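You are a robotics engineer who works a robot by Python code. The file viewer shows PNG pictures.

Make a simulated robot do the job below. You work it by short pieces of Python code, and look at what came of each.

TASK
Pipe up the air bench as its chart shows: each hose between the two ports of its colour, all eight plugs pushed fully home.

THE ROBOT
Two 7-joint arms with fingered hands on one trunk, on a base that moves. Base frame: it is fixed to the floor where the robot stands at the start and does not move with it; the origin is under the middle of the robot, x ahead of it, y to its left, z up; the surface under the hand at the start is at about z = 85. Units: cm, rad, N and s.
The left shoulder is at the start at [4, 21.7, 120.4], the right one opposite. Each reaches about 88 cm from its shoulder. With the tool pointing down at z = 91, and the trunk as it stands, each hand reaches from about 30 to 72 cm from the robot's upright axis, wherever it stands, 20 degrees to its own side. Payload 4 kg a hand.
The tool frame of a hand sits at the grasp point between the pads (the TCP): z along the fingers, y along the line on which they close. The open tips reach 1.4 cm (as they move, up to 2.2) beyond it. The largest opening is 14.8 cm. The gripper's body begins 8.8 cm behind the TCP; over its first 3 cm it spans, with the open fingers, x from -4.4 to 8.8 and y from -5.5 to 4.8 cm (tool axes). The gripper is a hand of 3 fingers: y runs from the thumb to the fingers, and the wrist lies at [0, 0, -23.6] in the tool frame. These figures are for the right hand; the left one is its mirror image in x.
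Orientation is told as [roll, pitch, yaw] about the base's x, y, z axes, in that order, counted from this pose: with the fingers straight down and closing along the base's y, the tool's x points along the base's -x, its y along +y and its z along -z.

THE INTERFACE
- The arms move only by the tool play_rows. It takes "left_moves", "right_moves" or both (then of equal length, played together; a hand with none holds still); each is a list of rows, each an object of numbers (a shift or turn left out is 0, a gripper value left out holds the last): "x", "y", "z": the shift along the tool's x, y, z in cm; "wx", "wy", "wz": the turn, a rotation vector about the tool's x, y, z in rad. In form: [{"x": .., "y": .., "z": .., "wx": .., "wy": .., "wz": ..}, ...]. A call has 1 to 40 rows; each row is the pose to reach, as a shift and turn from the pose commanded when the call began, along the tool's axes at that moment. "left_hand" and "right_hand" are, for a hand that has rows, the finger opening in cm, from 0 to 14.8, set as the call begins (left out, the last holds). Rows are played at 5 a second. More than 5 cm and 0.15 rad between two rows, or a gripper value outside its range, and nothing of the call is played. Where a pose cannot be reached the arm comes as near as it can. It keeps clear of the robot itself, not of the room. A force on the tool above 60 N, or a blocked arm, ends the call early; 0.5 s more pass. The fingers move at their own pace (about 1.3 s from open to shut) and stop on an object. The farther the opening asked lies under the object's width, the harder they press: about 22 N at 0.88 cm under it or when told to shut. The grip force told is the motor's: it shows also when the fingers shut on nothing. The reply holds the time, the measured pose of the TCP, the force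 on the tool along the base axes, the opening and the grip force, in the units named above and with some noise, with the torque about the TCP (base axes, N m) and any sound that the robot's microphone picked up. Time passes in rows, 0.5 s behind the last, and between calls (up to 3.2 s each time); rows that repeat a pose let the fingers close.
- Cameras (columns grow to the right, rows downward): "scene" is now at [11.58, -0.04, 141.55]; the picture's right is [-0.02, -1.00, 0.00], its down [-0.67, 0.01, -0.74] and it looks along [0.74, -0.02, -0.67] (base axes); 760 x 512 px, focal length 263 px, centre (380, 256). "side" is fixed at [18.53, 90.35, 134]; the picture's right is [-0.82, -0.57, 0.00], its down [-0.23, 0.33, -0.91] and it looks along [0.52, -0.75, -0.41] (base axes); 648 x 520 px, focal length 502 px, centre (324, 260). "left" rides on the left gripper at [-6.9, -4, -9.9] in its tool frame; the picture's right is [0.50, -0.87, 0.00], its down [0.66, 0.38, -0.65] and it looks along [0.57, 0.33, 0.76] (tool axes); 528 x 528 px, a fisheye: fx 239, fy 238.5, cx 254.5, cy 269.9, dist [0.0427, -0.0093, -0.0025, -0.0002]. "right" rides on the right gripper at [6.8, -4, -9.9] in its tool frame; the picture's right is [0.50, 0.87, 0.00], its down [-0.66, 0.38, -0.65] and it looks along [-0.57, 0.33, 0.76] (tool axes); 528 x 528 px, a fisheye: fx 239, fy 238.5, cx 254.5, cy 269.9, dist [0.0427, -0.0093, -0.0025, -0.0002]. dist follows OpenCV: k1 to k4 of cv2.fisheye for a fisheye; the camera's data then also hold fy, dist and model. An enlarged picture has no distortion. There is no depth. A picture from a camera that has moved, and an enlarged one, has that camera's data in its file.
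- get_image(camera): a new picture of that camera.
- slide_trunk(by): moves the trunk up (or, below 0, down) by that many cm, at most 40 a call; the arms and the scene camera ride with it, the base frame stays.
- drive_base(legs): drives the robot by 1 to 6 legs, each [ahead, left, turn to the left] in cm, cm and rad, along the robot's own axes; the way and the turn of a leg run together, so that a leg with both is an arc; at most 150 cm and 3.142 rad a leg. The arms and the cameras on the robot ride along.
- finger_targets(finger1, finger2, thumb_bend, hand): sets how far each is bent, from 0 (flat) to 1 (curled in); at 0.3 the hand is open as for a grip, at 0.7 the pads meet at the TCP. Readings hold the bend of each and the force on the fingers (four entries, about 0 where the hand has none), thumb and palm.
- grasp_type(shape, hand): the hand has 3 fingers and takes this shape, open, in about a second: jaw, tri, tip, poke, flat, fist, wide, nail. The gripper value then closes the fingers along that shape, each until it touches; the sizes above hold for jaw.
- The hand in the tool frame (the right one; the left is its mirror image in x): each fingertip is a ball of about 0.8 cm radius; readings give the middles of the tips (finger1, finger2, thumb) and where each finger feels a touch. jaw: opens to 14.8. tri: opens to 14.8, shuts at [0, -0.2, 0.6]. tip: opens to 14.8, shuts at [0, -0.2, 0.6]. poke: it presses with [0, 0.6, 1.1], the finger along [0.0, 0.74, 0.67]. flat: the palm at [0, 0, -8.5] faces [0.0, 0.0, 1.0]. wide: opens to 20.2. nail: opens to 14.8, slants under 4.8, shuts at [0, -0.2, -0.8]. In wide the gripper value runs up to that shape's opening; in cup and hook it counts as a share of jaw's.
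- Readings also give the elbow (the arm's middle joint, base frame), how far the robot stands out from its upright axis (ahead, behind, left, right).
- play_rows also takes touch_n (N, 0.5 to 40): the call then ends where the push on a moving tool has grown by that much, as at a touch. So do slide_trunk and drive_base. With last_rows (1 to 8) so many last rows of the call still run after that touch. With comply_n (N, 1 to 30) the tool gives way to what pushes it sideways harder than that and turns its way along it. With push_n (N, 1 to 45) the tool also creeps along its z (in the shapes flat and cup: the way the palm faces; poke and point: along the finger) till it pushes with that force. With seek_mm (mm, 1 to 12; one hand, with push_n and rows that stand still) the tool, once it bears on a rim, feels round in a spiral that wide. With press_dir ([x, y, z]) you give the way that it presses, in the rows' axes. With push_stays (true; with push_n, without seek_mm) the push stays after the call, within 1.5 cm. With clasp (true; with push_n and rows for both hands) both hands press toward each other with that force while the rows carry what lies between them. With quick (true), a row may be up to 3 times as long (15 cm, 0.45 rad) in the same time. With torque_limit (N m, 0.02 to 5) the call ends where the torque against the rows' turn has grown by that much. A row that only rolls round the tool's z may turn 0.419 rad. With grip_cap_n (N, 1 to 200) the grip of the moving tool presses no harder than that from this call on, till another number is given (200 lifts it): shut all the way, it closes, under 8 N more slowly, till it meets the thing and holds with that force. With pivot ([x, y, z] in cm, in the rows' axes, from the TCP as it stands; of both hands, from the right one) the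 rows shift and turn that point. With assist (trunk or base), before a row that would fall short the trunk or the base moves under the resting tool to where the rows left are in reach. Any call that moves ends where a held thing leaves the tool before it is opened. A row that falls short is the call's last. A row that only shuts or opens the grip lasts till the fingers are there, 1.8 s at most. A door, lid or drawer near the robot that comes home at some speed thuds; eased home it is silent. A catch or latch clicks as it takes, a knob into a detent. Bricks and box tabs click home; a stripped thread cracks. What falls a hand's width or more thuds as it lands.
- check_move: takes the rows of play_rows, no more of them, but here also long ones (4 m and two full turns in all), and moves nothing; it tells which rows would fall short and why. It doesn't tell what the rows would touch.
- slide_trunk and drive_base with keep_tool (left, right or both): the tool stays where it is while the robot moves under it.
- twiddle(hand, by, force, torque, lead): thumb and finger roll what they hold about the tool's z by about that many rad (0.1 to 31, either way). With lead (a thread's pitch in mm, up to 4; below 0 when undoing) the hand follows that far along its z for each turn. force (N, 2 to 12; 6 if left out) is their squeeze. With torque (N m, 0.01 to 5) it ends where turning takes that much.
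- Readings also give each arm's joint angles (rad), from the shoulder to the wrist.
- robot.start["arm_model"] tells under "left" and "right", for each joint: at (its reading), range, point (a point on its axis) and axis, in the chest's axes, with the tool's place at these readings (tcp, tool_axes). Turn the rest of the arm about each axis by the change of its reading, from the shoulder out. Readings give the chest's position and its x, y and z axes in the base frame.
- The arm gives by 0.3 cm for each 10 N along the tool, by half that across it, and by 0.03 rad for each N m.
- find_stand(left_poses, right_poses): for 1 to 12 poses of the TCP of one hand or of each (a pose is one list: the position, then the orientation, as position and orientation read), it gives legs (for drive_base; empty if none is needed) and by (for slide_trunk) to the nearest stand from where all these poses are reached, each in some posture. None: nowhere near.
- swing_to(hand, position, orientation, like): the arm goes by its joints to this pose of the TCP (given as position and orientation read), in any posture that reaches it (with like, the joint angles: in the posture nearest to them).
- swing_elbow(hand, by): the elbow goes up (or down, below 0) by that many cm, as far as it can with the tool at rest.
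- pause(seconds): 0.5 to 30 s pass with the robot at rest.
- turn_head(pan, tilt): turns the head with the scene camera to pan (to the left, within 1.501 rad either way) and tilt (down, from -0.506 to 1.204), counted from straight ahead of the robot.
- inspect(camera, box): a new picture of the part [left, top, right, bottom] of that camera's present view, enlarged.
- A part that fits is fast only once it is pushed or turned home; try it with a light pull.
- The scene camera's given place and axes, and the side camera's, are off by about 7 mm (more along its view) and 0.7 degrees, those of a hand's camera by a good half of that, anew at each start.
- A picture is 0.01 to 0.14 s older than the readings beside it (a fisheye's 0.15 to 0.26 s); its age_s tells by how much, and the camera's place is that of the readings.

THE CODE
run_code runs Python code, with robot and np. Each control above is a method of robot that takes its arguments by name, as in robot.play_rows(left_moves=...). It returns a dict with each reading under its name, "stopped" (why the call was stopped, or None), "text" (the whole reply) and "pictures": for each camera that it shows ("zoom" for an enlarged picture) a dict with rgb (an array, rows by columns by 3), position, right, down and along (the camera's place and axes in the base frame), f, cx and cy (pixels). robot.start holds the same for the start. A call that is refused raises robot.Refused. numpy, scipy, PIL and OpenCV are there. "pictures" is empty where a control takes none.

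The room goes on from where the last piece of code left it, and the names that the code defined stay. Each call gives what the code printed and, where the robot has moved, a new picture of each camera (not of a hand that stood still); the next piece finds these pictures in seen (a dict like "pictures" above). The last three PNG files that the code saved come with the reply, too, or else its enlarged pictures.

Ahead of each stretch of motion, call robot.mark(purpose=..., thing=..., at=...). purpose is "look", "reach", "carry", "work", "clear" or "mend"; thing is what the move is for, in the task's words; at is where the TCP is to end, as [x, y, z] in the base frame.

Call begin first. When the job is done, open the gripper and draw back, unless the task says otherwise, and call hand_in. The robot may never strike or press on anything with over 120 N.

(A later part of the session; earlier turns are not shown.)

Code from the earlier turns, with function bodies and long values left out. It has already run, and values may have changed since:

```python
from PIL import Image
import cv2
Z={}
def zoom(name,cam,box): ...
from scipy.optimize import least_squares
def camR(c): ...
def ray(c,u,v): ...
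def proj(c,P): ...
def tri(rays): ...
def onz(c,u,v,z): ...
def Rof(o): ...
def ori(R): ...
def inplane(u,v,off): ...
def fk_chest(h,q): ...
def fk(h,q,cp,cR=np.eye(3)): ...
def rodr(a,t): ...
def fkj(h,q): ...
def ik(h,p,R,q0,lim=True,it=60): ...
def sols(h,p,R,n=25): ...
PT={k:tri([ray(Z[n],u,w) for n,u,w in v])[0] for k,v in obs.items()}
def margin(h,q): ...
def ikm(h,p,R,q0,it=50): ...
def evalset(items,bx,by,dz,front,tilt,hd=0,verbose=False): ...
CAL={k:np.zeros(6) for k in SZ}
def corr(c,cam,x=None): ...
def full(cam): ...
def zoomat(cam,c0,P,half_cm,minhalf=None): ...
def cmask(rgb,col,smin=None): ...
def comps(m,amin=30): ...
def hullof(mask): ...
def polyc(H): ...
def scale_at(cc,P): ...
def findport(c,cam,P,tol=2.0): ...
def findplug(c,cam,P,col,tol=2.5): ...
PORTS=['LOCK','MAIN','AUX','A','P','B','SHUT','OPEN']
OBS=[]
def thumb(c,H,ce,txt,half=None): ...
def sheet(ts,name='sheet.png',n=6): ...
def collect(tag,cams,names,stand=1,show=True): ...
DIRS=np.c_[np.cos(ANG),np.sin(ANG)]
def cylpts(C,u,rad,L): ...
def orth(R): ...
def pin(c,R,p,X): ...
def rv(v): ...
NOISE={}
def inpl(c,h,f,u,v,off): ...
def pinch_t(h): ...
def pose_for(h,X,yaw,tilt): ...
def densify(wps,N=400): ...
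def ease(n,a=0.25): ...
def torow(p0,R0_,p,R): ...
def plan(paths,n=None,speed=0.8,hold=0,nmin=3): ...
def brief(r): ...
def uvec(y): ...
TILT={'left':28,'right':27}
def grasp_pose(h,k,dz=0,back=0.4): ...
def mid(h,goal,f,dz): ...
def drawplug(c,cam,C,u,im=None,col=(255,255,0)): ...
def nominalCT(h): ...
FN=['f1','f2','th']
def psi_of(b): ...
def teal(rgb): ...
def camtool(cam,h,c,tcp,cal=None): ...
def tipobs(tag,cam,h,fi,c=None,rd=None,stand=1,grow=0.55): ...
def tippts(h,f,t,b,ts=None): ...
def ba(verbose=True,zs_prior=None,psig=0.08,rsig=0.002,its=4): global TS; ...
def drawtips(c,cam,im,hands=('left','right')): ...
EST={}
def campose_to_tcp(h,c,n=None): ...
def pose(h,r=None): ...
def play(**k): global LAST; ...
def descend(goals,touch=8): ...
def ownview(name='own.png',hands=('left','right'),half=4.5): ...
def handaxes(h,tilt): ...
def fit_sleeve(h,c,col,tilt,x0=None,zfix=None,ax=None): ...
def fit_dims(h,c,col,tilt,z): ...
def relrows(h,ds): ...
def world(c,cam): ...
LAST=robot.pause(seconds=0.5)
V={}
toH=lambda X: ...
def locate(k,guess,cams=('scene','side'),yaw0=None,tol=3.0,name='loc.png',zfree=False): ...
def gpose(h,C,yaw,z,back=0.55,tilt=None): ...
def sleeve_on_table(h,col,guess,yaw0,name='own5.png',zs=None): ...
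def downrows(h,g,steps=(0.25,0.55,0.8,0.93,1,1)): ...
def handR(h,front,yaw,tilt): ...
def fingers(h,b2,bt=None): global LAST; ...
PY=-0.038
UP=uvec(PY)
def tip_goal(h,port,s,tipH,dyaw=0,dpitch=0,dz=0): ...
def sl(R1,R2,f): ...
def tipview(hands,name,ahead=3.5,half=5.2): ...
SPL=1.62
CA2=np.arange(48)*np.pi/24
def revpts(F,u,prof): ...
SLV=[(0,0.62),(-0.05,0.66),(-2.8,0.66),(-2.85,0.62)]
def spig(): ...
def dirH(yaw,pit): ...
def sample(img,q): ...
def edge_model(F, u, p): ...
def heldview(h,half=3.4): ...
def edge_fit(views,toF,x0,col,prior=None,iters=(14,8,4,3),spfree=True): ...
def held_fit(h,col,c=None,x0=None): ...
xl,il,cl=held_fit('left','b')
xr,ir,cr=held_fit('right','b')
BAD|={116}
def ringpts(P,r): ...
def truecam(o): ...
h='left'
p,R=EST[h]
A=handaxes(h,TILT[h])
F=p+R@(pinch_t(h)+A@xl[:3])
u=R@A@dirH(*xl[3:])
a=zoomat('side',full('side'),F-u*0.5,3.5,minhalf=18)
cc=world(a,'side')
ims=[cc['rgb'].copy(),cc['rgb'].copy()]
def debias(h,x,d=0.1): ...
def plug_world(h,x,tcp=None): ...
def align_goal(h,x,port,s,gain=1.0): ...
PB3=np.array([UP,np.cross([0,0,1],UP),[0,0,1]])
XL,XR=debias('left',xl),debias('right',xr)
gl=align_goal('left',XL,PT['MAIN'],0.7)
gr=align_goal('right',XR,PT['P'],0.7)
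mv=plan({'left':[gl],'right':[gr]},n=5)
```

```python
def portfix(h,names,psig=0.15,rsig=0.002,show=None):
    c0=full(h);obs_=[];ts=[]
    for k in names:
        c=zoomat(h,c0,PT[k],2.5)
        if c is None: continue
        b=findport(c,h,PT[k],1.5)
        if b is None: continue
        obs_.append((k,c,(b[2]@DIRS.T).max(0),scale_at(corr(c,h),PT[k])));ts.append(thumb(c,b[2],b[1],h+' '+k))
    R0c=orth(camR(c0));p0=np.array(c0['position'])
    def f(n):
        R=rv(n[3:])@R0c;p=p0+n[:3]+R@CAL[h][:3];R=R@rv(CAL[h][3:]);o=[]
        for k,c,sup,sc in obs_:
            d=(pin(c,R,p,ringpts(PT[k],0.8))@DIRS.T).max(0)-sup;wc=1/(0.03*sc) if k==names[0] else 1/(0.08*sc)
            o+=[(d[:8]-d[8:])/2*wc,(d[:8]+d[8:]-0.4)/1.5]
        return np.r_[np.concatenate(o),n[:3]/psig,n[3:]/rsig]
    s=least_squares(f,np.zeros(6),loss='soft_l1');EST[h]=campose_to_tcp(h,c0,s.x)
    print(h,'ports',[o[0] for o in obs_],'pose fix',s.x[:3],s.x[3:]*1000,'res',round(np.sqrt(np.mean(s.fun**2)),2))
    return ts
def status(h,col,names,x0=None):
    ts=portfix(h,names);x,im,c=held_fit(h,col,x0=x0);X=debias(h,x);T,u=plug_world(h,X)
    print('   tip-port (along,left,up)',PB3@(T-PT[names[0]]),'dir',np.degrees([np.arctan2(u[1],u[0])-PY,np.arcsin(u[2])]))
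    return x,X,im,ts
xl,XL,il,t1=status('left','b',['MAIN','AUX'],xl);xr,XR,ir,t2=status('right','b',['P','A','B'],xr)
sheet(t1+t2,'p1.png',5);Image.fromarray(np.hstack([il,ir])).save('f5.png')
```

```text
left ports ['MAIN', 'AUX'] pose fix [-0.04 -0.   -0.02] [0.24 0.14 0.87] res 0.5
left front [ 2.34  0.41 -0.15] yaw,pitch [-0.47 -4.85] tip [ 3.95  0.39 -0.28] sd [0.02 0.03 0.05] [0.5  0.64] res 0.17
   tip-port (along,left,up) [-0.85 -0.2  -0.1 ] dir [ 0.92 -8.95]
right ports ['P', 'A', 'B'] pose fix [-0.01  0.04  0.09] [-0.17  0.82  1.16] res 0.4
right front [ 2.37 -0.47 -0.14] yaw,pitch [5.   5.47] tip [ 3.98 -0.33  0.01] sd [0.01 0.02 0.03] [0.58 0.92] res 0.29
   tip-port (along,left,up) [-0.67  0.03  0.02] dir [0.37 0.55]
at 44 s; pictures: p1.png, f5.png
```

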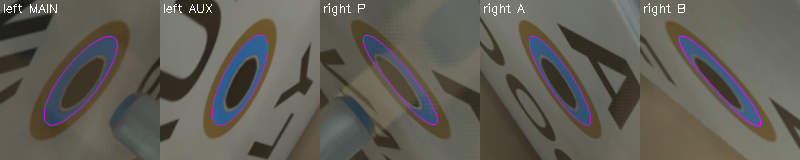

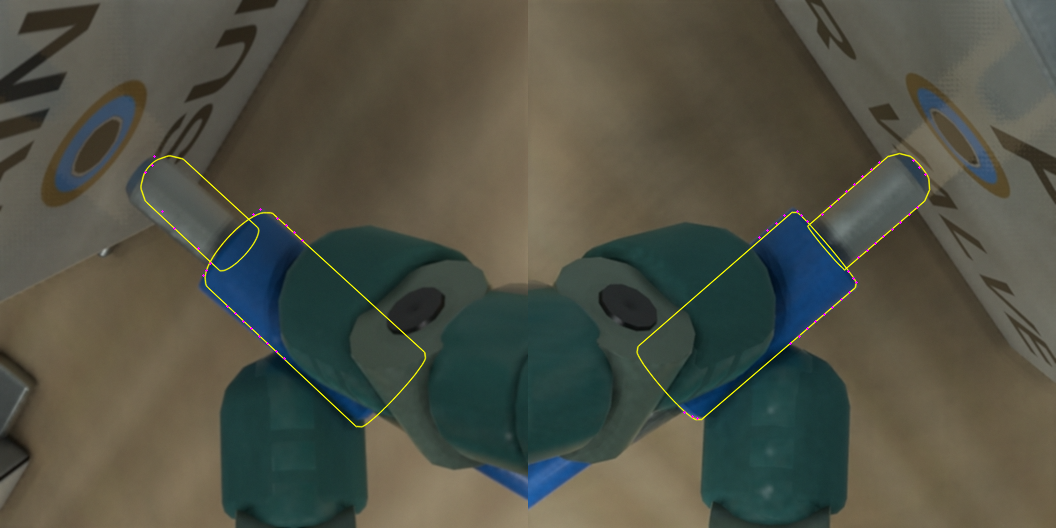

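```python
def refit(h,col,x0,c=None,iters=(4,3,3)):
    c=c or heldview(h);A=handaxes(h,TILT[h]);p,R=camtool(h,h,c,None)
    toF=lambda x:(pinch_t(h)+A@x[:3],A@dirH(x[3],x[4]));x0=np.array(x0,float)
    x,sd,res,ims=edge_fit([(c,R,p)],toF,x0,col,lambda x:np.r_[(x[:3]-x0[:3])*8,(x[3:]-x0[3:])*30],iters=iters)
    print(h,'front',x[:3],'yaw,pitch',np.degrees(x[3:]),'tip',x[:3]+dirH(*x[3:])*SPL,'res',round(res,2));return x,ims[0]
def report(h,X,port):
    T,u=plug_world(h,X);e=PB3@(T-PT[port]);print('   ',h,'tip-port (along,left,up)',e,'dir',np.degrees([np.arctan2(u[1],u[0])-PY,np.arcsin(u[2])]));return e
def bright(im): return ((im/255.)**0.65*255).astype(np.uint8)
xl,il=refit('left','b',[2.41,0.5,-0.14,np.radians(-1.91),np.radians(4.05)]);XL=debias('left',xl);report('left',XL,'MAIN')
def sideov(h,X,port,cam='side'):
    T,u=plug_world(h,X);F=T-u*SPL
    a=zoomat(cam,full(cam),F-u*0.5,3.5,minhalf=18);cc=world(a,cam);im=cc['rgb'].copy()
    for pts in [revpts(F,u,SLV),revpts(F,u,spig()),revpts(F,u,[(-2.85,0.5),(-3.85,0.38)]),ringpts(PT[port],0.8)]:
        cv2.polylines(im,[cv2.convexHull(np.round(pin(cc,camR(cc),cc['position'],pts)-.5).astype(np.int32))],True,(255,255,0),1)
    return im
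Image.fromarray(bright(np.hstack([il[:520],sideov('left',XL,'MAIN'),sideov('right',XR,'P')]))).save('f6.png')
```

```text
left front [ 2.4   0.47 -0.1 ] yaw,pitch [-2.48  3.5 ] tip [4.01 0.4  0.  ] res 0.64
    left tip-port (along,left,up) [-0.77 -0.2   0.19] dir [-1.1  -0.59]
at 44 s; pictures: f6.png
```

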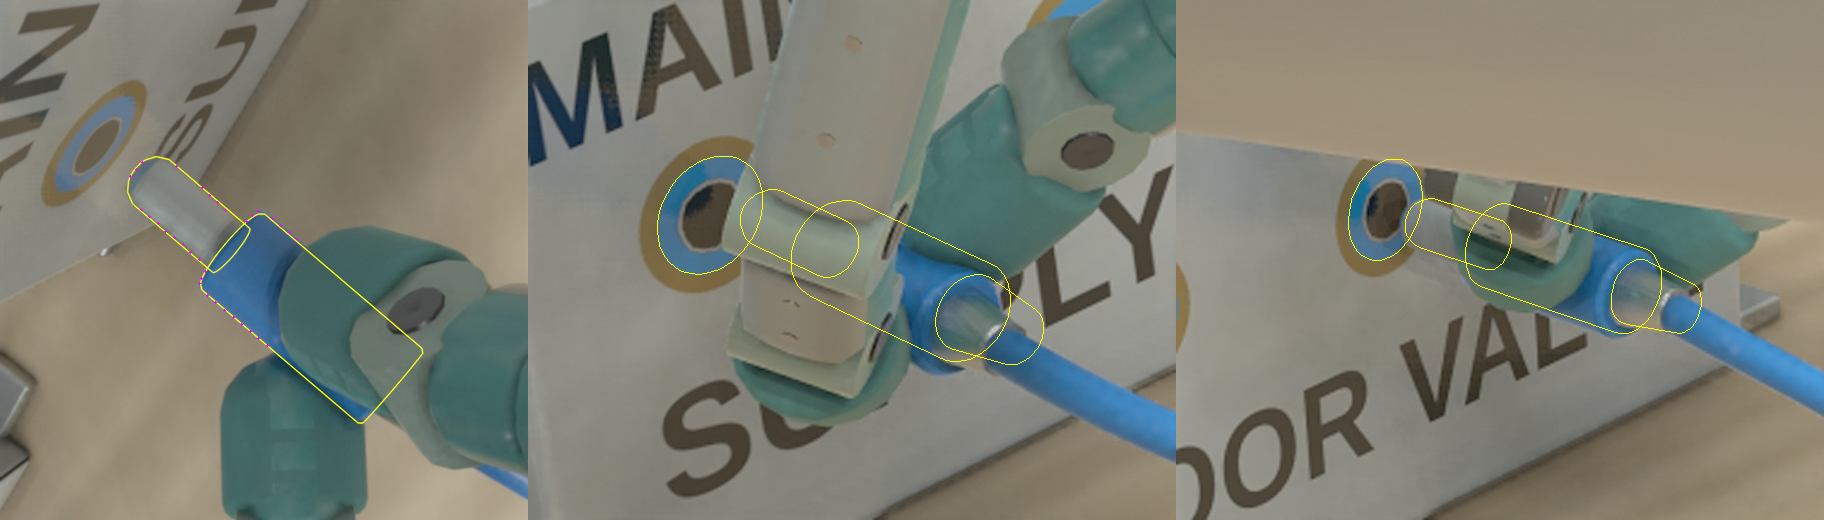

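```python
robot.mark(purpose='work',thing='blue plug into DOOR VALVE P',at=[float(v) for v in pose('right')[0]+UP*2.3])
rows=relrows('right',[UP*s+np.array([0,-0.02,0.02])*min(1,s/0.5) for s in (0.25,0.5,0.7,0.9,1.1,1.3,1.5,1.7,1.7,1.7)])
r=play(right_moves=rows,touch_n=5)
tipview(('right',),'t3.png',ahead=2.0,half=3.6)
```

```text
t 46.4 stopped: stopped in row 9 (right hand): the force on the tool changed by as much as was asked; the commanded pose now lies on the row's line, as far along as the tool got
left tcp [86.09 40.43 91.77] pinch [85.49 40.4  90.85] F [0.6, 0.3, 1.7]  T [0.0, -0.01, -0.01] q [ 1.56  0.29 -1.82  1.28 -2.23  1.28 -1.32] elb [58.48, 62.64, 120.04]
    bend [0.01, 0.63, 0.74] ff [0.0, 8.4, 0.0, 0.2, 8.3, 0.0] tips [[-9.8, 5.64, -1.38], [1.32, 1.36, 0.97], [0.03, -0.23, 0.3]] grip 8.8
right tcp [86.75 15.58 91.73] pinch [86.12 15.65 90.83] F [2.1, 0.5, 0.8]  T [-0.01, -0.05, 0.0] q [ 1.68  0.4  -2.05  1.28 -2.03  1.16 -1.3 ] elb [57.23, -0.21, 123.71]
    bend [0.0, 0.64, 0.72] ff [0.0, 8.2, 0.0, 0.1, 8.7, 0.1] tips [[9.69, 5.58, -1.38], [-1.16, 1.25, 0.87], [-0.06, -0.22, 0.3]] grip 8.1
  > left_touch: [-, [1.1, 0.94, 0.93], [0.5, -0.21, 1.11]]
  > right_touch: [-, [-0.97, 0.76, 0.91], [-0.43, -0.32, 1.08]]
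  > right joints allow a turn about the tool's z of: [4.712, -1.745]
  > stopped in row 9 (right hand): the force on the tool changed by as much as was asked; the commanded pose now lies on the row's line, as far along as the tool got
at 46 s; pictures: scene, right, side, t3.png
```

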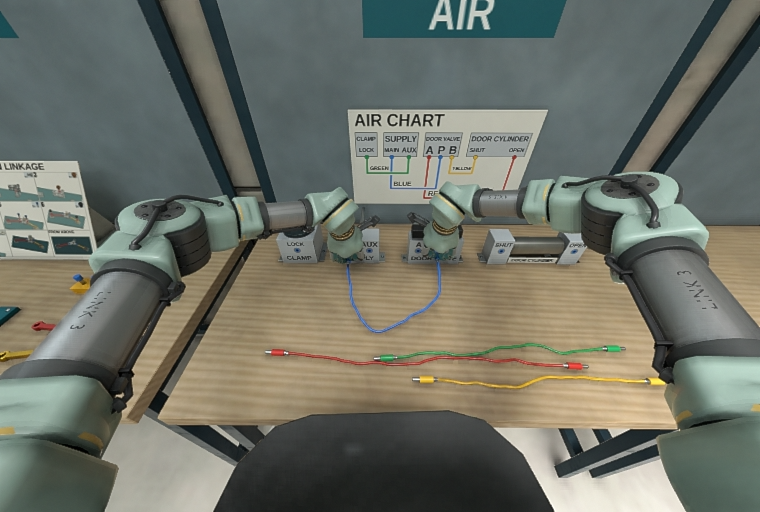

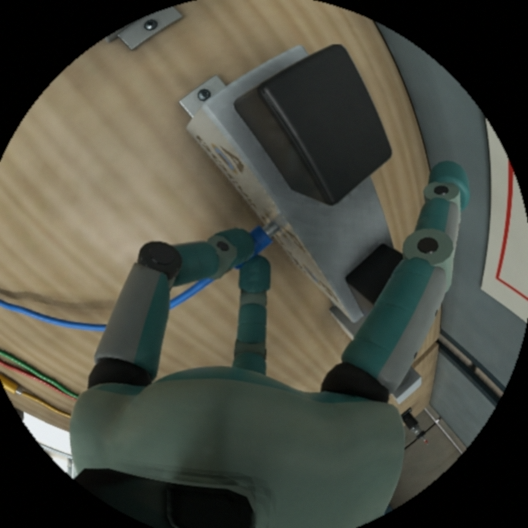

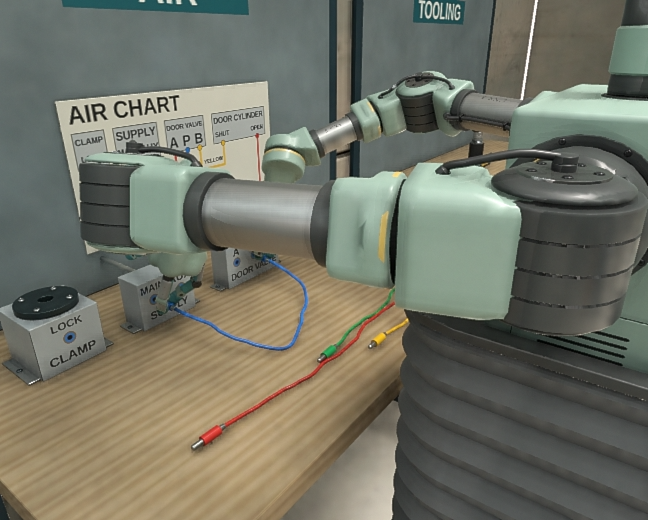

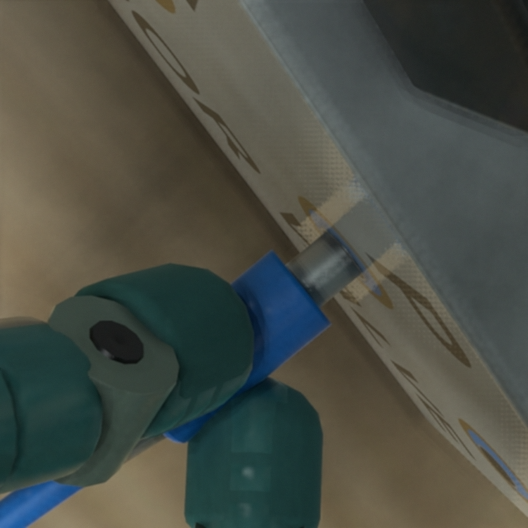

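```python
rows=relrows('right',[UP*s for s in (0.2,0.4,0.6,0.8,0.95,1.1,1.25,1.35,1.35,1.35)])
r=play(right_moves=rows,touch_n=20)
tipview(('right',),'t4.png',ahead=2.0,half=3.6)
```

```text
t 48.6 stopped: None
left tcp [85.92 40.3  91.93] pinch [85.32 40.27 91.01] F [0.1, -0.6, -0.3] [-0.27, -0.09, -0.03] T [0.04, -0.03, 0.01] q [ 1.56  0.28 -1.82  1.28 -2.23  1.27 -1.33] elb [58.5, 62.54, 120.1]
    bend [0.01, 0.63, 0.74] ff [0.1, 8.5, 0.0, 0.0, 8.3, 0.0] tips [[-9.8, 5.64, -1.38], [1.32, 1.36, 0.97], [0.03, -0.23, 0.3]] grip 7.9
right tcp [87.63 15.59 91.77] pinch [86.99 15.66 90.87] F [-10.1, 0.6, 1.9] [-9.98, 0.28, 2.45] T [-0.02, 0.15, -0.03] q [ 1.67  0.37 -2.04  1.2  -1.99  1.17 -1.37] elb [57.51, 1.14, 123.45]
    bend [0.0, 0.63, 0.71] ff [0.1, 9.8, 0.0, 0.0, 9.8, 0.0] tips [[9.69, 5.58, -1.38], [-1.53, 1.13, 0.85], [0.02, -0.38, 0.28]] grip 9.5
  > left_touch: [-, [1.12, 0.91, 1.02], [0.49, -0.12, 1.11]]
  > right_touch: [-, [-1.38, 0.59, 1.1], [-0.55, -0.25, 1.09]]
  > right joints allow a turn about the tool's z of: [4.887, -1.571]
at 49 s; pictures: scene, right, side, t4.png
```

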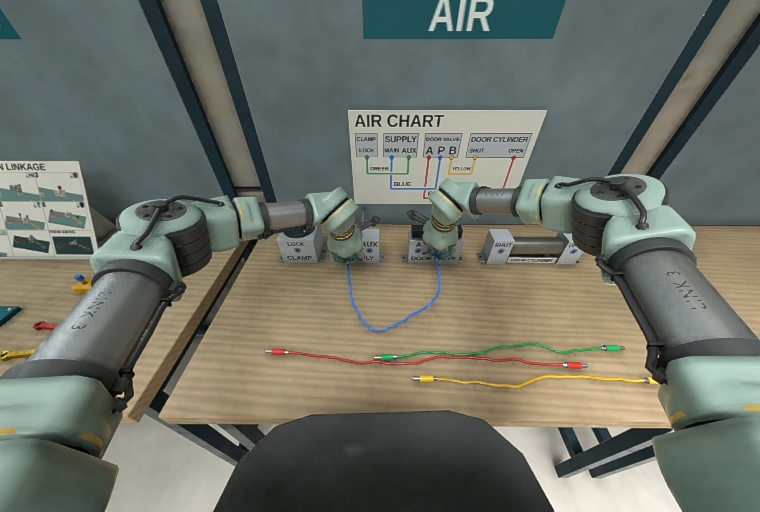

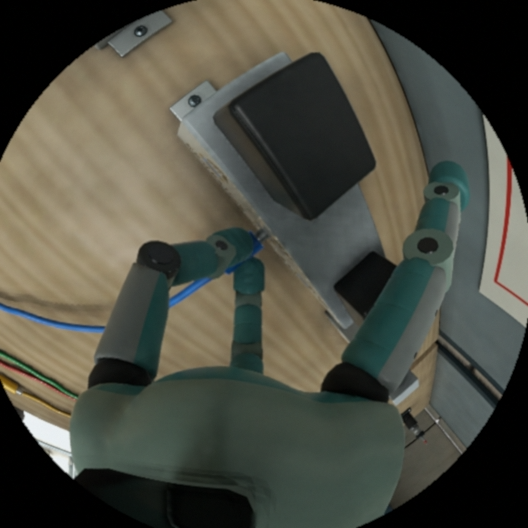

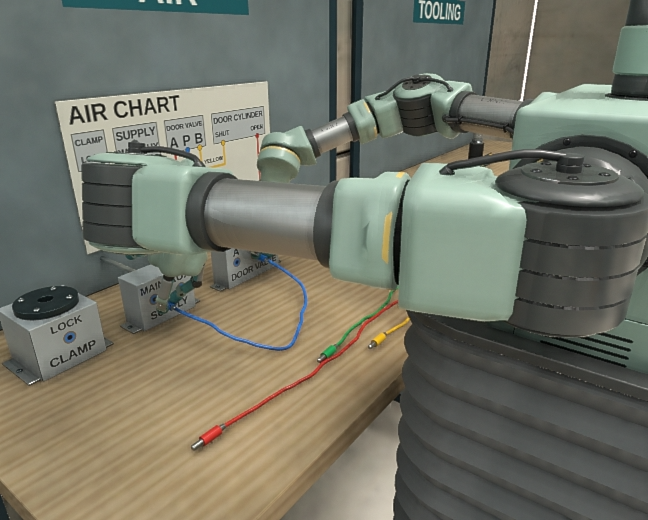

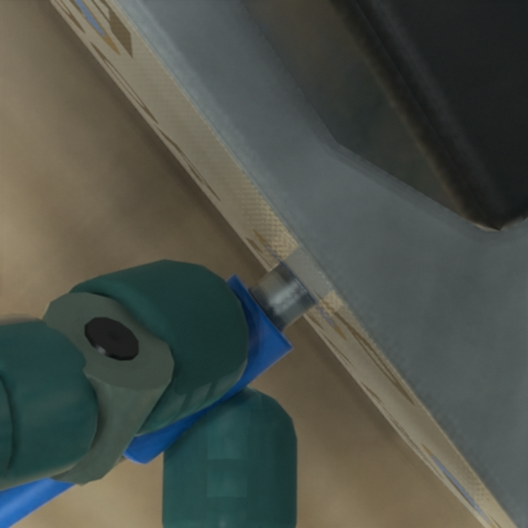

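```python
robot.mark(purpose='work',thing='blue plug into DOOR VALVE P',at=[85.3,15.3,91.7])
r=fingers('right',0.62)
def gapfit(h,col,port,c=None,name=None):
    # plug assumed on the port's axis: fit its distance from the face, in the hand camera
    c=c or heldview(h,4.2);cc=corr(c,h);return c
tipview(('right',),'t5.png',ahead=0.8,half=4.2)
p,R=campose_to_tcp('right',Z['tip_right']);print(PB3@(p+R@pinch_t('right')-PT['P']))
Image.fromarray(bright(sideov('right',XR,'P'))).save('t6.png')
```

```text
t 50.0 stopped: None
left tcp [86.11 40.2  91.84] pinch [85.51 40.17 90.92] F [-0.7, -0.4, -0.5] [-0.18, 0.29, -0.08] T [0.0, 0.02, 0.02] q [ 1.56  0.29 -1.82  1.28 -2.23  1.28 -1.32] elb [58.43, 62.36, 120.23]
    bend [0.01, 0.63, 0.74] ff [0.1, 8.4, 0.1, 0.0, 8.4, 0.1] tips [[-9.8, 5.64, -1.38], [1.32, 1.36, 0.97], [0.03, -0.23, 0.3]] grip 8.7
right tcp [88.04 15.53 91.58] pinch [87.41 15.6  90.68] F [0.5, -3.4, 0.2] [-1.83, -1.25, 0.68] T [-0.02, -0.06, 0.05] q [ 1.67  0.37 -2.04  1.2  -2.    1.16 -1.37] elb [57.34, 0.94, 122.97]
    bend [0.0, 0.63, 0.62] ff [0.0, 2.4, 0.0, 0.0, 0.0, 0.0] tips [[9.69, 5.58, -1.38], [-1.54, 0.99, 0.85], [0.03, -2.0, 0.45]] grip 0.8
  > left_touch: [-, [1.16, 0.88, 0.96], [0.45, -0.17, 1.14]]
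  > right_touch: [-, [-1.3, 0.52, 0.95], -]
[-1.89  0.33  0.21]
at 50 s; pictures: scene, right, side, t5.png, t6.png
```

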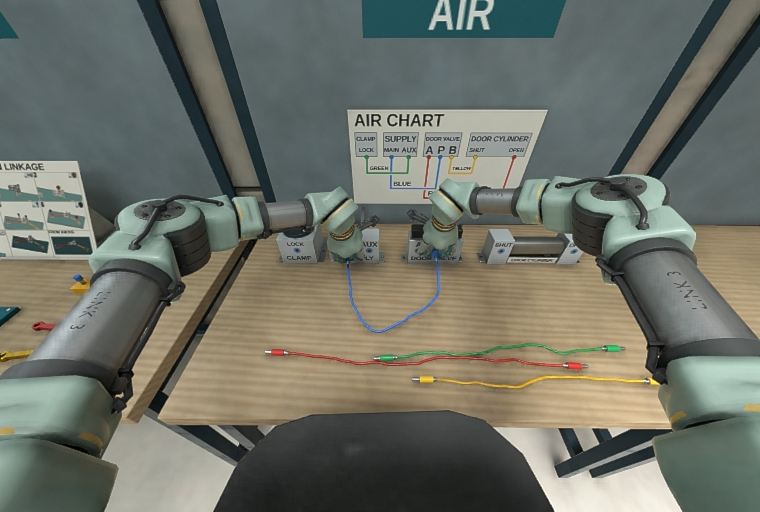

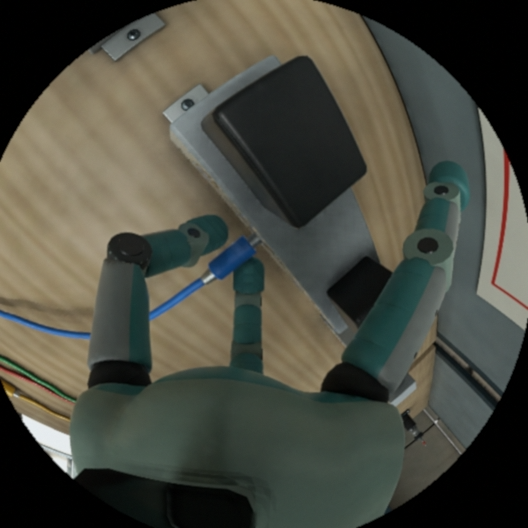

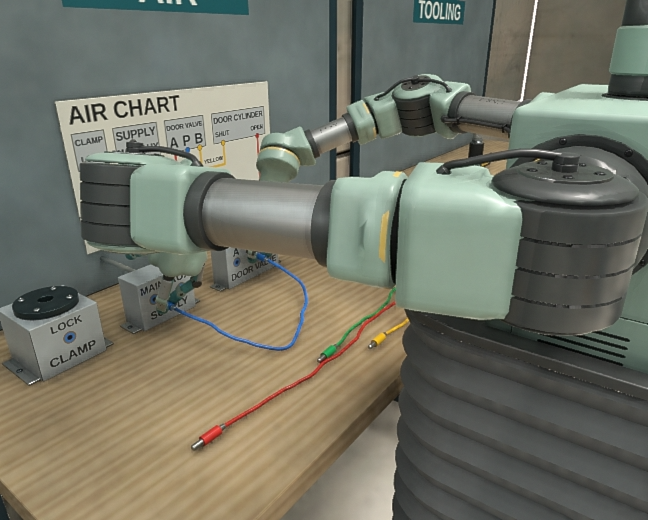

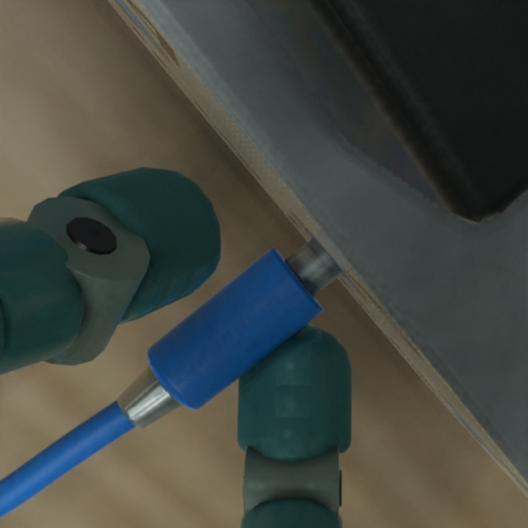

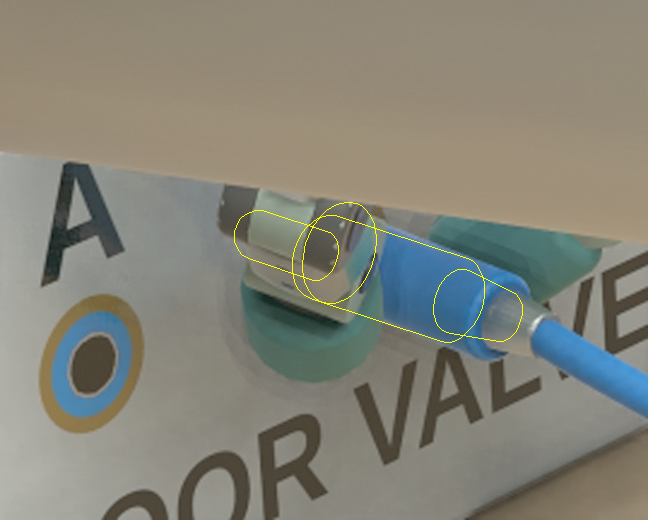

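```python
B3=PB3.T
def relp(h,ds): return relrows(h,[B3@np.array(d,float) for d in ds])
r=play(right_moves=relp('right',[[-0.15,-0.35,0],[-1.0,-0.42,-0.03],[-2.1,-0.35,-0.07],[-2.75,-0.28,-0.09]]))
r=fingers('right',0.70,0.72)
```

```text
t 51.4 stopped: None
left tcp [86.09 40.25 91.84] pinch [85.49 40.22 90.92] F [0.6, 0.2, -0.3]  T [-0.01, -0.03, -0.01] q [ 1.56  0.29 -1.82  1.28 -2.23  1.28 -1.32] elb [58.43, 62.36, 120.23]
    bend [0.01, 0.63, 0.74] ff [0.0, 8.3, 0.1, 0.1, 8.3, 0.0] tips [[-9.8, 5.64, -1.38], [1.32, 1.36, 0.97], [0.03, -0.23, 0.3]] grip 8.3
right tcp [85.21 15.33 91.6 ] pinch [84.58 15.4  90.7 ] F [0.3, -0.1, -0.1]  T [-0.02, -0.02, -0.02] q [ 1.69  0.43 -2.06  1.36 -2.06  1.16 -1.24] elb [56.88, -0.74, 123.78]
    bend [0.0, 0.62, 0.62] ff [0.1, 0.0, 0.0, 0.0, 0.0, 0.0] tips [[9.69, 5.58, -1.38], [-1.83, 1.14, 0.88], [-0.01, -2.1, 0.52]] grip 0.1
  > left_touch: [-, [1.12, 0.83, 1.0], [0.42, -0.23, 1.11]]
  > right joints allow a turn about the tool's z of: [4.712, -1.745]
t 52.8 stopped: None
left tcp [86.12 40.34 91.82] pinch [85.52 40.31 90.9 ] F [-0.8, 0.6, 0.0] [-0.22, 0.1, -0.11] T [-0.03, -0.01, 0.01] q [ 1.56  0.29 -1.82  1.28 -2.23  1.28 -1.32] elb [58.43, 62.36, 120.23]
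    bend [0.01, 0.63, 0.74] ff [0.1, 8.4, 0.0, 0.0, 8.2, 0.0] tips [[-9.8, 5.64, -1.38], [1.32, 1.36, 0.97], [0.03, -0.23, 0.3]] grip 8.3
right tcp [85.06 15.42 91.61] pinch [84.43 15.49 90.71] F [-3.9, 0.7, 0.7] [-1.41, 0.3, 0.04] T [-0.01, 0.07, 0.04] q [ 1.69  0.43 -2.06  1.36 -2.06  1.16 -1.25] elb [56.88, -0.74, 123.78]
    bend [0.0, 0.66, 0.72] ff [0.1, 0.0, 0.0, 0.0, 4.4, 0.0] tips [[9.69, 5.58, -1.38], [-1.13, 0.78, 0.73], [0.05, -0.14, 0.25]] grip 2.0
  > left_touch: [-, [1.15, 0.98, 0.99], [0.44, -0.25, 1.08]]
  > right_touch: [-, -, [0.3, 0.03, 1.09]]
at 53 s; pictures: scene, right, side
```

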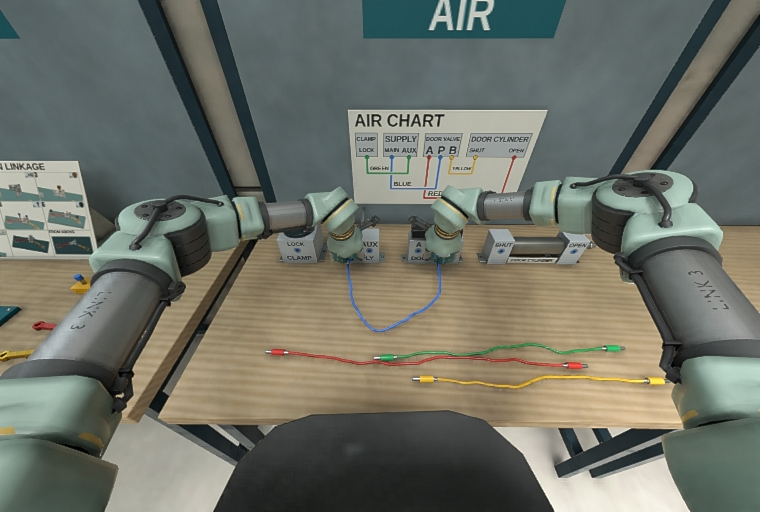

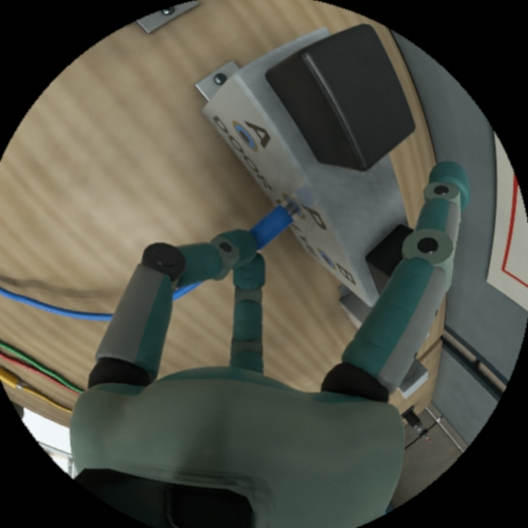

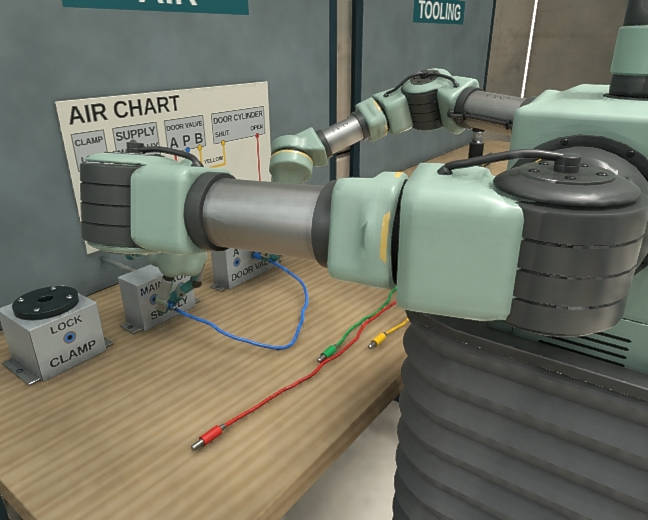

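```python
tipview(('right',),'t7.png',ahead=2.0,half=4.2)
p,R=campose_to_tcp('right',Z['tip_right']);print(PB3@(p+R@pinch_t('right')-PT['P']))
a=zoomat('side',full('side'),PT['P']-3*UP,4,minhalf=15)
Image.fromarray(bright(np.hstack([Z['tip_right']['rgb'][:520],a['rgb']]))).save('t7.png')
```

```text
[-4.78  0.23  0.29]
at 53 s; pictures: t7.png
```

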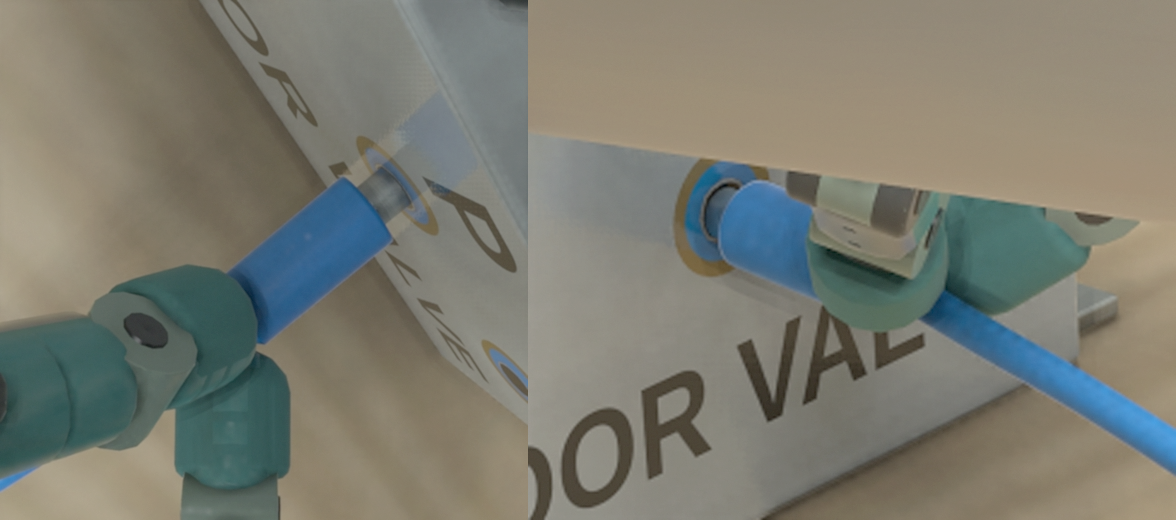

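```python
rows=relp('right',[[s,-0.08*min(1,s/0.4),-0.1*min(1,s/0.4)] for s in (0.2,0.4,0.6,0.8,0.95,1.1,1.25,1.4,1.5,1.6,1.6,1.6)])
r=play(right_moves=rows,touch_n=24)
def inlook(h,port,name):
    tipview((h,),name,ahead=2.0,half=4.2);p,R=campose_to_tcp(h,Z['tip_'+h]);print('pinch-port',PB3@(p+R@pinch_t(h)-PT[port]))
    a=zoomat('side',full('side'),PT[port]-2*UP,4,minhalf=15)
    Image.fromarray(bright(np.hstack([Z['tip_'+h]['rgb'][:520],a['rgb']]))).save(name)
inlook('right','P','t8.png')
```

```text
t 53.9 stopped: stopped in row 2 (right hand): the held thing left the tool; the commanded pose is now the measured one
left tcp [86.15 40.31 91.81] pinch [85.55 40.28 90.89] F [0.2, 0.0, -0.2]  T [-0.03, 0.02, 0.0] q [ 1.56  0.29 -1.82  1.28 -2.23  1.28 -1.32] elb [58.43, 62.36, 120.23]
    bend [0.01, 0.63, 0.74] ff [0.0, 8.4, 0.1, 0.0, 8.3, 0.0] tips [[-9.8, 5.64, -1.38], [1.32, 1.36, 0.97], [0.03, -0.23, 0.3]] grip 8.2
right tcp [85.09 15.26 91.53] pinch [84.46 15.33 90.63] F [-0.6, 0.7, 0.7]  T [-0.01, 0.03, -0.02] q [ 1.7   0.43 -2.06  1.37 -2.06  1.16 -1.24] elb [56.58, -1.3, 123.87]
    bend [0.0, 0.68, 0.71] ff [0.0, 0.0, 0.1, 0.0, 0.6, 0.0] tips [[9.69, 5.58, -1.38], [-0.85, 0.59, 0.7], [-0.09, -0.64, 0.56]] grip 0.5
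  > left_touch: [-, [1.02, 0.87, 0.98], [0.46, -0.27, 1.15]]
  > right_touch: [-, -, [0.17, -0.12, 0.85]]
  > right joints allow a turn about the tool's z of: [4.712, -1.745]
  > stopped in row 2 (right hand): the held thing left the tool; the commanded pose is now the measured one
pinch-port [-4.75  0.27  0.27]
at 54 s; pictures: scene, side, t8.png
```

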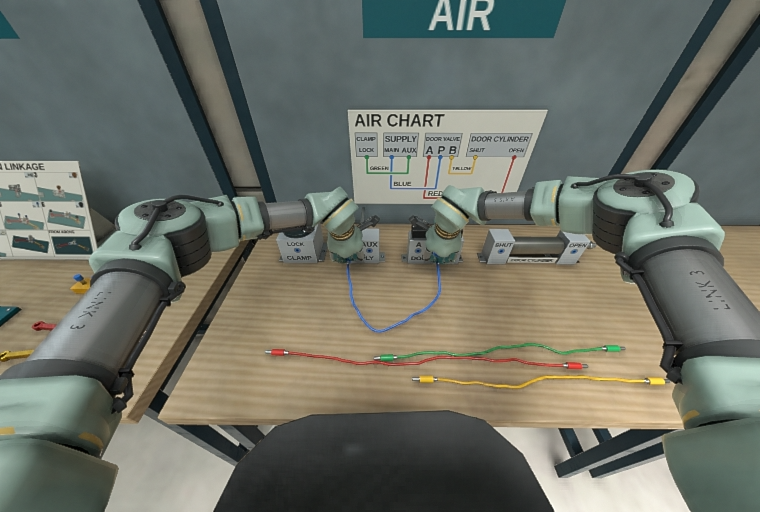

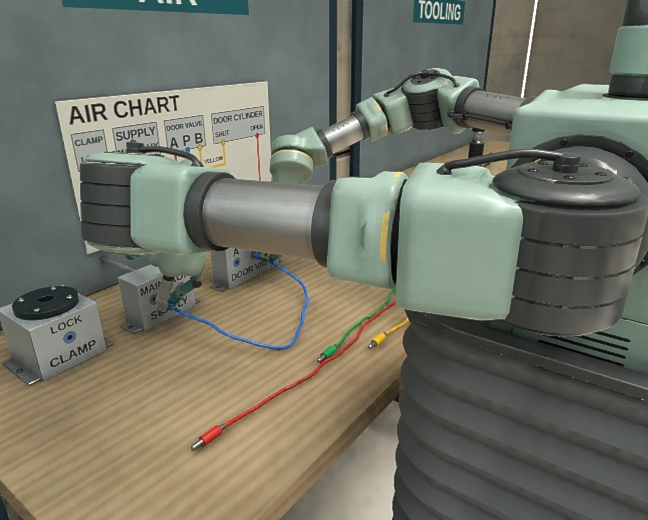

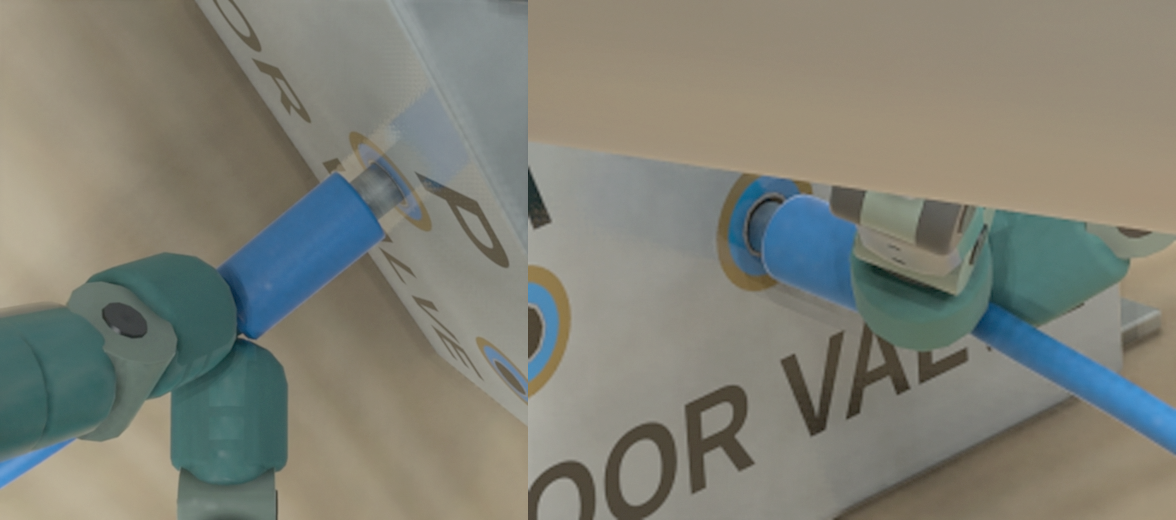

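```python
rows=relp('right',[[s,-0.05*min(1,s/0.4),-0.12*min(1,s/0.4)] for s in (0.25,0.5,0.75,0.95,1.1,1.25,1.4,1.5,1.6,1.7,1.7,1.7)])
r=play(right_moves=rows,touch_n=26)
inlook('right','P','t9.png')
```

```text
t 56.9 stopped: None
left tcp [85.99 40.44 91.96] pinch [85.39 40.41 91.04] F [-0.5, 0.3, -0.9] [0.09, -0.12, -0.31] T [-0.01, 0.04, -0.02] q [ 1.56  0.28 -1.81  1.27 -2.23  1.27 -1.33] elb [58.62, 62.24, 119.95]
    bend [0.01, 0.63, 0.74] ff [0.0, 8.4, 0.0, 0.0, 8.3, 0.0] tips [[-9.8, 5.64, -1.38], [1.32, 1.36, 0.97], [0.03, -0.23, 0.3]] grip 8.6
right tcp [86.26 15.38 91.96] pinch [85.62 15.45 91.07] F [-16.3, 0.6, 8.6] [-17.86, 0.34, 8.75] T [-0.08, 0.32, -0.03] q [ 1.68  0.4  -2.04  1.26 -2.01  1.17 -1.33] elb [57.24, -0.08, 123.62]
    bend [0.0, 0.66, 0.69] ff [0.0, 18.8, 0.0, 0.0, 5.6, 0.0] tips [[9.69, 5.58, -1.38], [-1.5, 0.14, 0.73], [-0.03, -0.72, 0.61]] grip 12.2
  > left_touch: [-, [1.14, 0.89, 1.1], [0.49, -0.18, 1.16]]
  > right_touch: [-, [-1.13, 0.13, 1.11], [-0.5, -0.74, 1.25]]
  > right joints allow a turn about the tool's z of: [4.712, -1.745]
pinch-port [-3.73  0.26  0.46]
at 57 s; pictures: scene, right, side, t9.png
```

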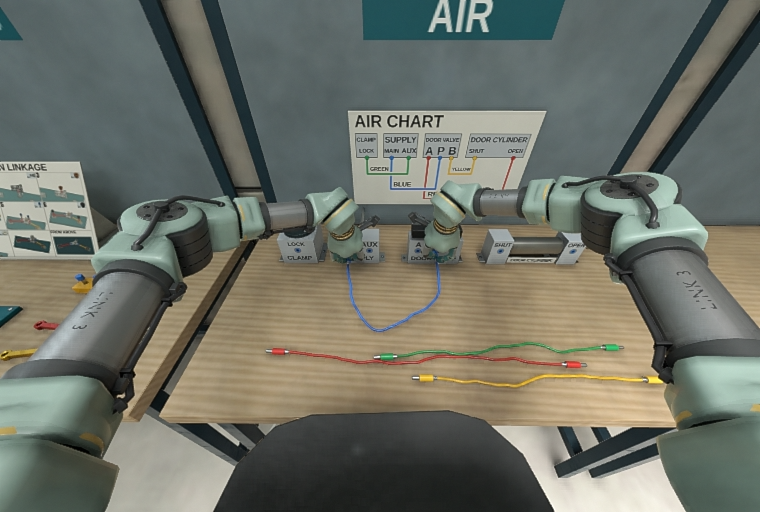

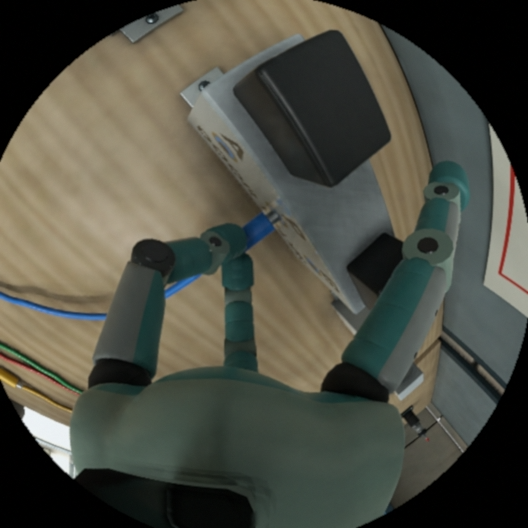

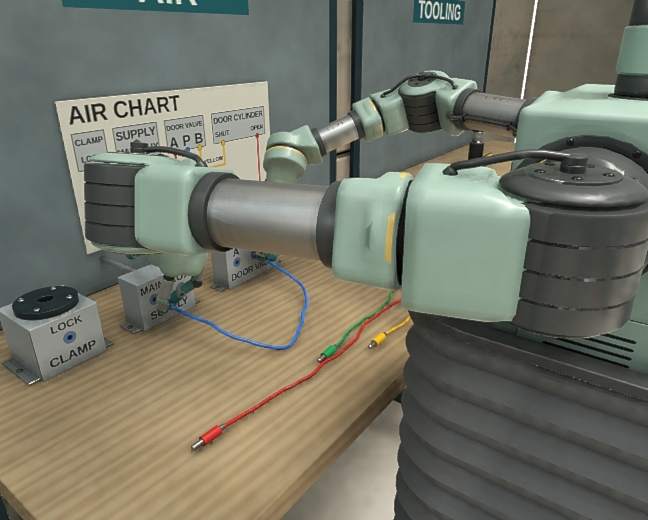

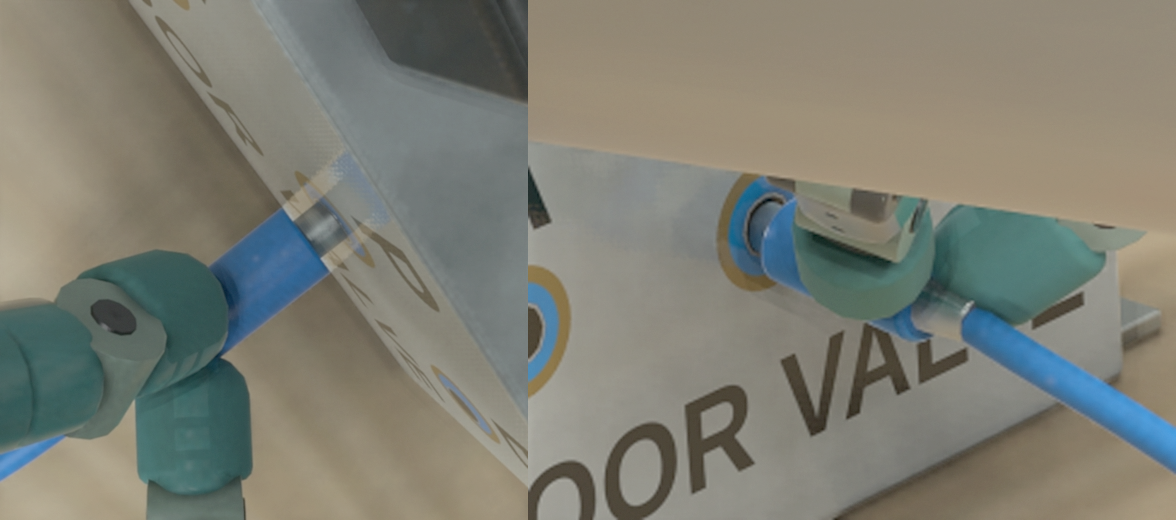

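```python
print(LAST['text'])
def tipsov(h,cam,port,gap,half=4,tcp=None):
    a=zoomat(cam,full(cam),PT[port]-2.5*UP,half,minhalf=15);cc=world(a,cam);im=bright(cc['rgb']).copy();p,R=tcp or campose_to_tcp(h,full(h))
    F=PT[port]-gap*UP
    for pts in [revpts(F,UP,SLV),revpts(F,UP,[(-2.85,0.5),(-3.85,0.38)]),ringpts(PT[port],0.8)]:
        cv2.polylines(im,[cv2.convexHull(np.round(pin(cc,camR(cc),cc['position'],pts)-.5).astype(np.int32))],True,(255,255,0),1)
    for fi in (1,2):
        X,_=tippts(h,FN[fi],LAST[h+'_fingertips'][fi],LAST[h+'_bend'][fi]);X=p+X@R.T
        cv2.polylines(im,[cv2.convexHull(np.round(pin(cc,camR(cc),cc['position'],X)-.5).astype(np.int32))],True,(255,0,0),1)
        if cam==h: print(FN[fi],'cap centre',PB3@(X[:-32].reshape(32,9,3)[:,-1].mean(0)-PT[port]))
    return im
Image.fromarray(np.hstack([tipsov('right','right','P',0.6)[:520],tipsov('right','side','P',0.6)])).save('t10.png')
```

```text
time_s: 56.9
left_position: [85.99, 40.44, 91.96]
left_orientation: [0.182, -0.384, -0.561]
left_wrist_force: [-0.5, 0.3, -0.9]
left_mean force: [0.09, -0.12, -0.31]
left_wrist_torque: [-0.01, 0.04, -0.02]
left_finger_gap: 9.97
left_grasp_force: 8.6
left_shape: fingers
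left_bend: [0.01, 0.63, 0.74]
left_finger forces: [0.0, 8.4, 0.0, 0.0, 8.3, 0.0]
left_fingertips: [[-9.8, 5.64, -1.38], [1.32, 1.36, 0.97], [0.03, -0.23, 0.3]]
left_touch: [-, [1.14, 0.89, 1.1], [0.49, -0.18, 1.16]]
left_joint angles: [1.56, 0.283, -1.815, 1.269, -2.225, 1.272, -1.333]
left_elbow: [58.62, 62.24, 119.95]
right_position: [86.26, 15.38, 91.96]
right_orientation: [0.199, 0.314, -2.712]
right_wrist_force: [-16.3, 0.6, 8.6]
right_mean force: [-17.86, 0.34, 8.75]
right_wrist_torque: [-0.08, 0.32, -0.03]
right_finger_gap: 10.25
right_grasp_force: 12.2
right_shape: fingers
right_bend: [0.0, 0.66, 0.69]
right_finger forces: [0.0, 18.8, 0.0, 0.0, 5.6, 0.0]
right_fingertips: [[9.69, 5.58, -1.38], [-1.5, 0.14, 0.73], [-0.03, -0.72, 0.61]]
right_touch: [-, [-1.13, 0.13, 1.11], [-0.5, -0.74, 1.25]]
right_joint angles: [1.679, 0.396, -2.044, 1.264, -2.007, 1.171, -1.332]
right_elbow: [57.24, -0.08, 123.62]
right joints allow a turn about the tool's z of: [4.712, -1.745]
trunk travel left (down, up): [-38.2, 12.4]
robot x, y, heading: [18.84, 33.36, -0.001]
stands out: [78.7, 27.6, 36.6, 41.3]
chest position: [18.87, 33.45, 121.14]
chest axes: [[1.0, -0.0033, -0.0015], [0.0033, 1.0, 0.0], [0.0015, 0.0, 1.0]]
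head pan, tilt: [-0.019, 0.735]
f2 cap centre [-4.1  -0.76  0.1 ]
th cap centre [-3.2   0.99  0.5 ]
at 57 s; pictures: t10.png
```

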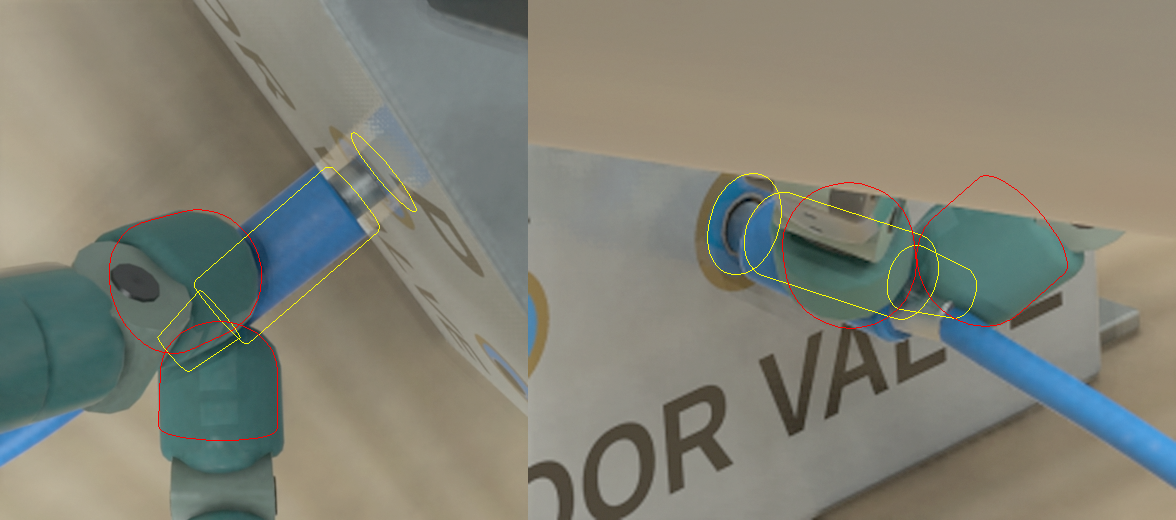

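```python
robot.mark(purpose='mend',thing='blue plug in DOOR VALVE P',at=[85.0,15.2,91.1])
r=play(right_moves=relp('right',[[-0.6,0,0],[-1.3,0,-0.05],[-1.75,-0.08,-0.25],[-1.8,-0.12,-0.4]]))
```

```text
t 58.3 stopped: stopped in row 4 (right hand): the held thing left the tool; the commanded pose is now the measured one
left tcp [86.07 40.42 91.78] pinch [85.47 40.39 90.86] F [-1.0, -0.1, 0.9]  T [-0.01, 0.0, 0.01] q [ 1.56  0.29 -1.82  1.28 -2.23  1.28 -1.33] elb [58.69, 62.46, 120.11]
    bend [0.01, 0.63, 0.74] ff [0.0, 8.3, 0.0, 0.0, 8.3, 0.1] tips [[-9.8, 5.64, -1.38], [1.32, 1.36, 0.97], [0.03, -0.23, 0.3]] grip 8.4
right tcp [85.02 15.28 91.47] pinch [84.39 15.35 90.57] F [-3.2, -0.7, 1.3]  T [-0.05, -0.01, -0.02] q [ 1.69  0.43 -2.06  1.37 -2.07  1.16 -1.24] elb [56.69, -1.14, 123.75]
    bend [0.0, 0.7, 0.72] ff [0.0, 5.2, 0.1, 0.0, 0.1, 0.1] tips [[9.69, 5.58, -1.38], [-0.38, 0.79, 0.66], [-0.01, -0.4, 0.4]] grip 2.4
  > left_touch: [-, [1.17, 0.9, 1.02], [0.4, -0.23, 1.07]]
  > right_touch: [-, [-0.08, 0.42, 0.9], -]
  > right joints allow a turn about the tool's z of: [4.712, -1.745]
  > stopped in row 4 (right hand): the held thing left the tool; the commanded pose is now the measured one
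at 58 s; pictures: scene, right, side
```

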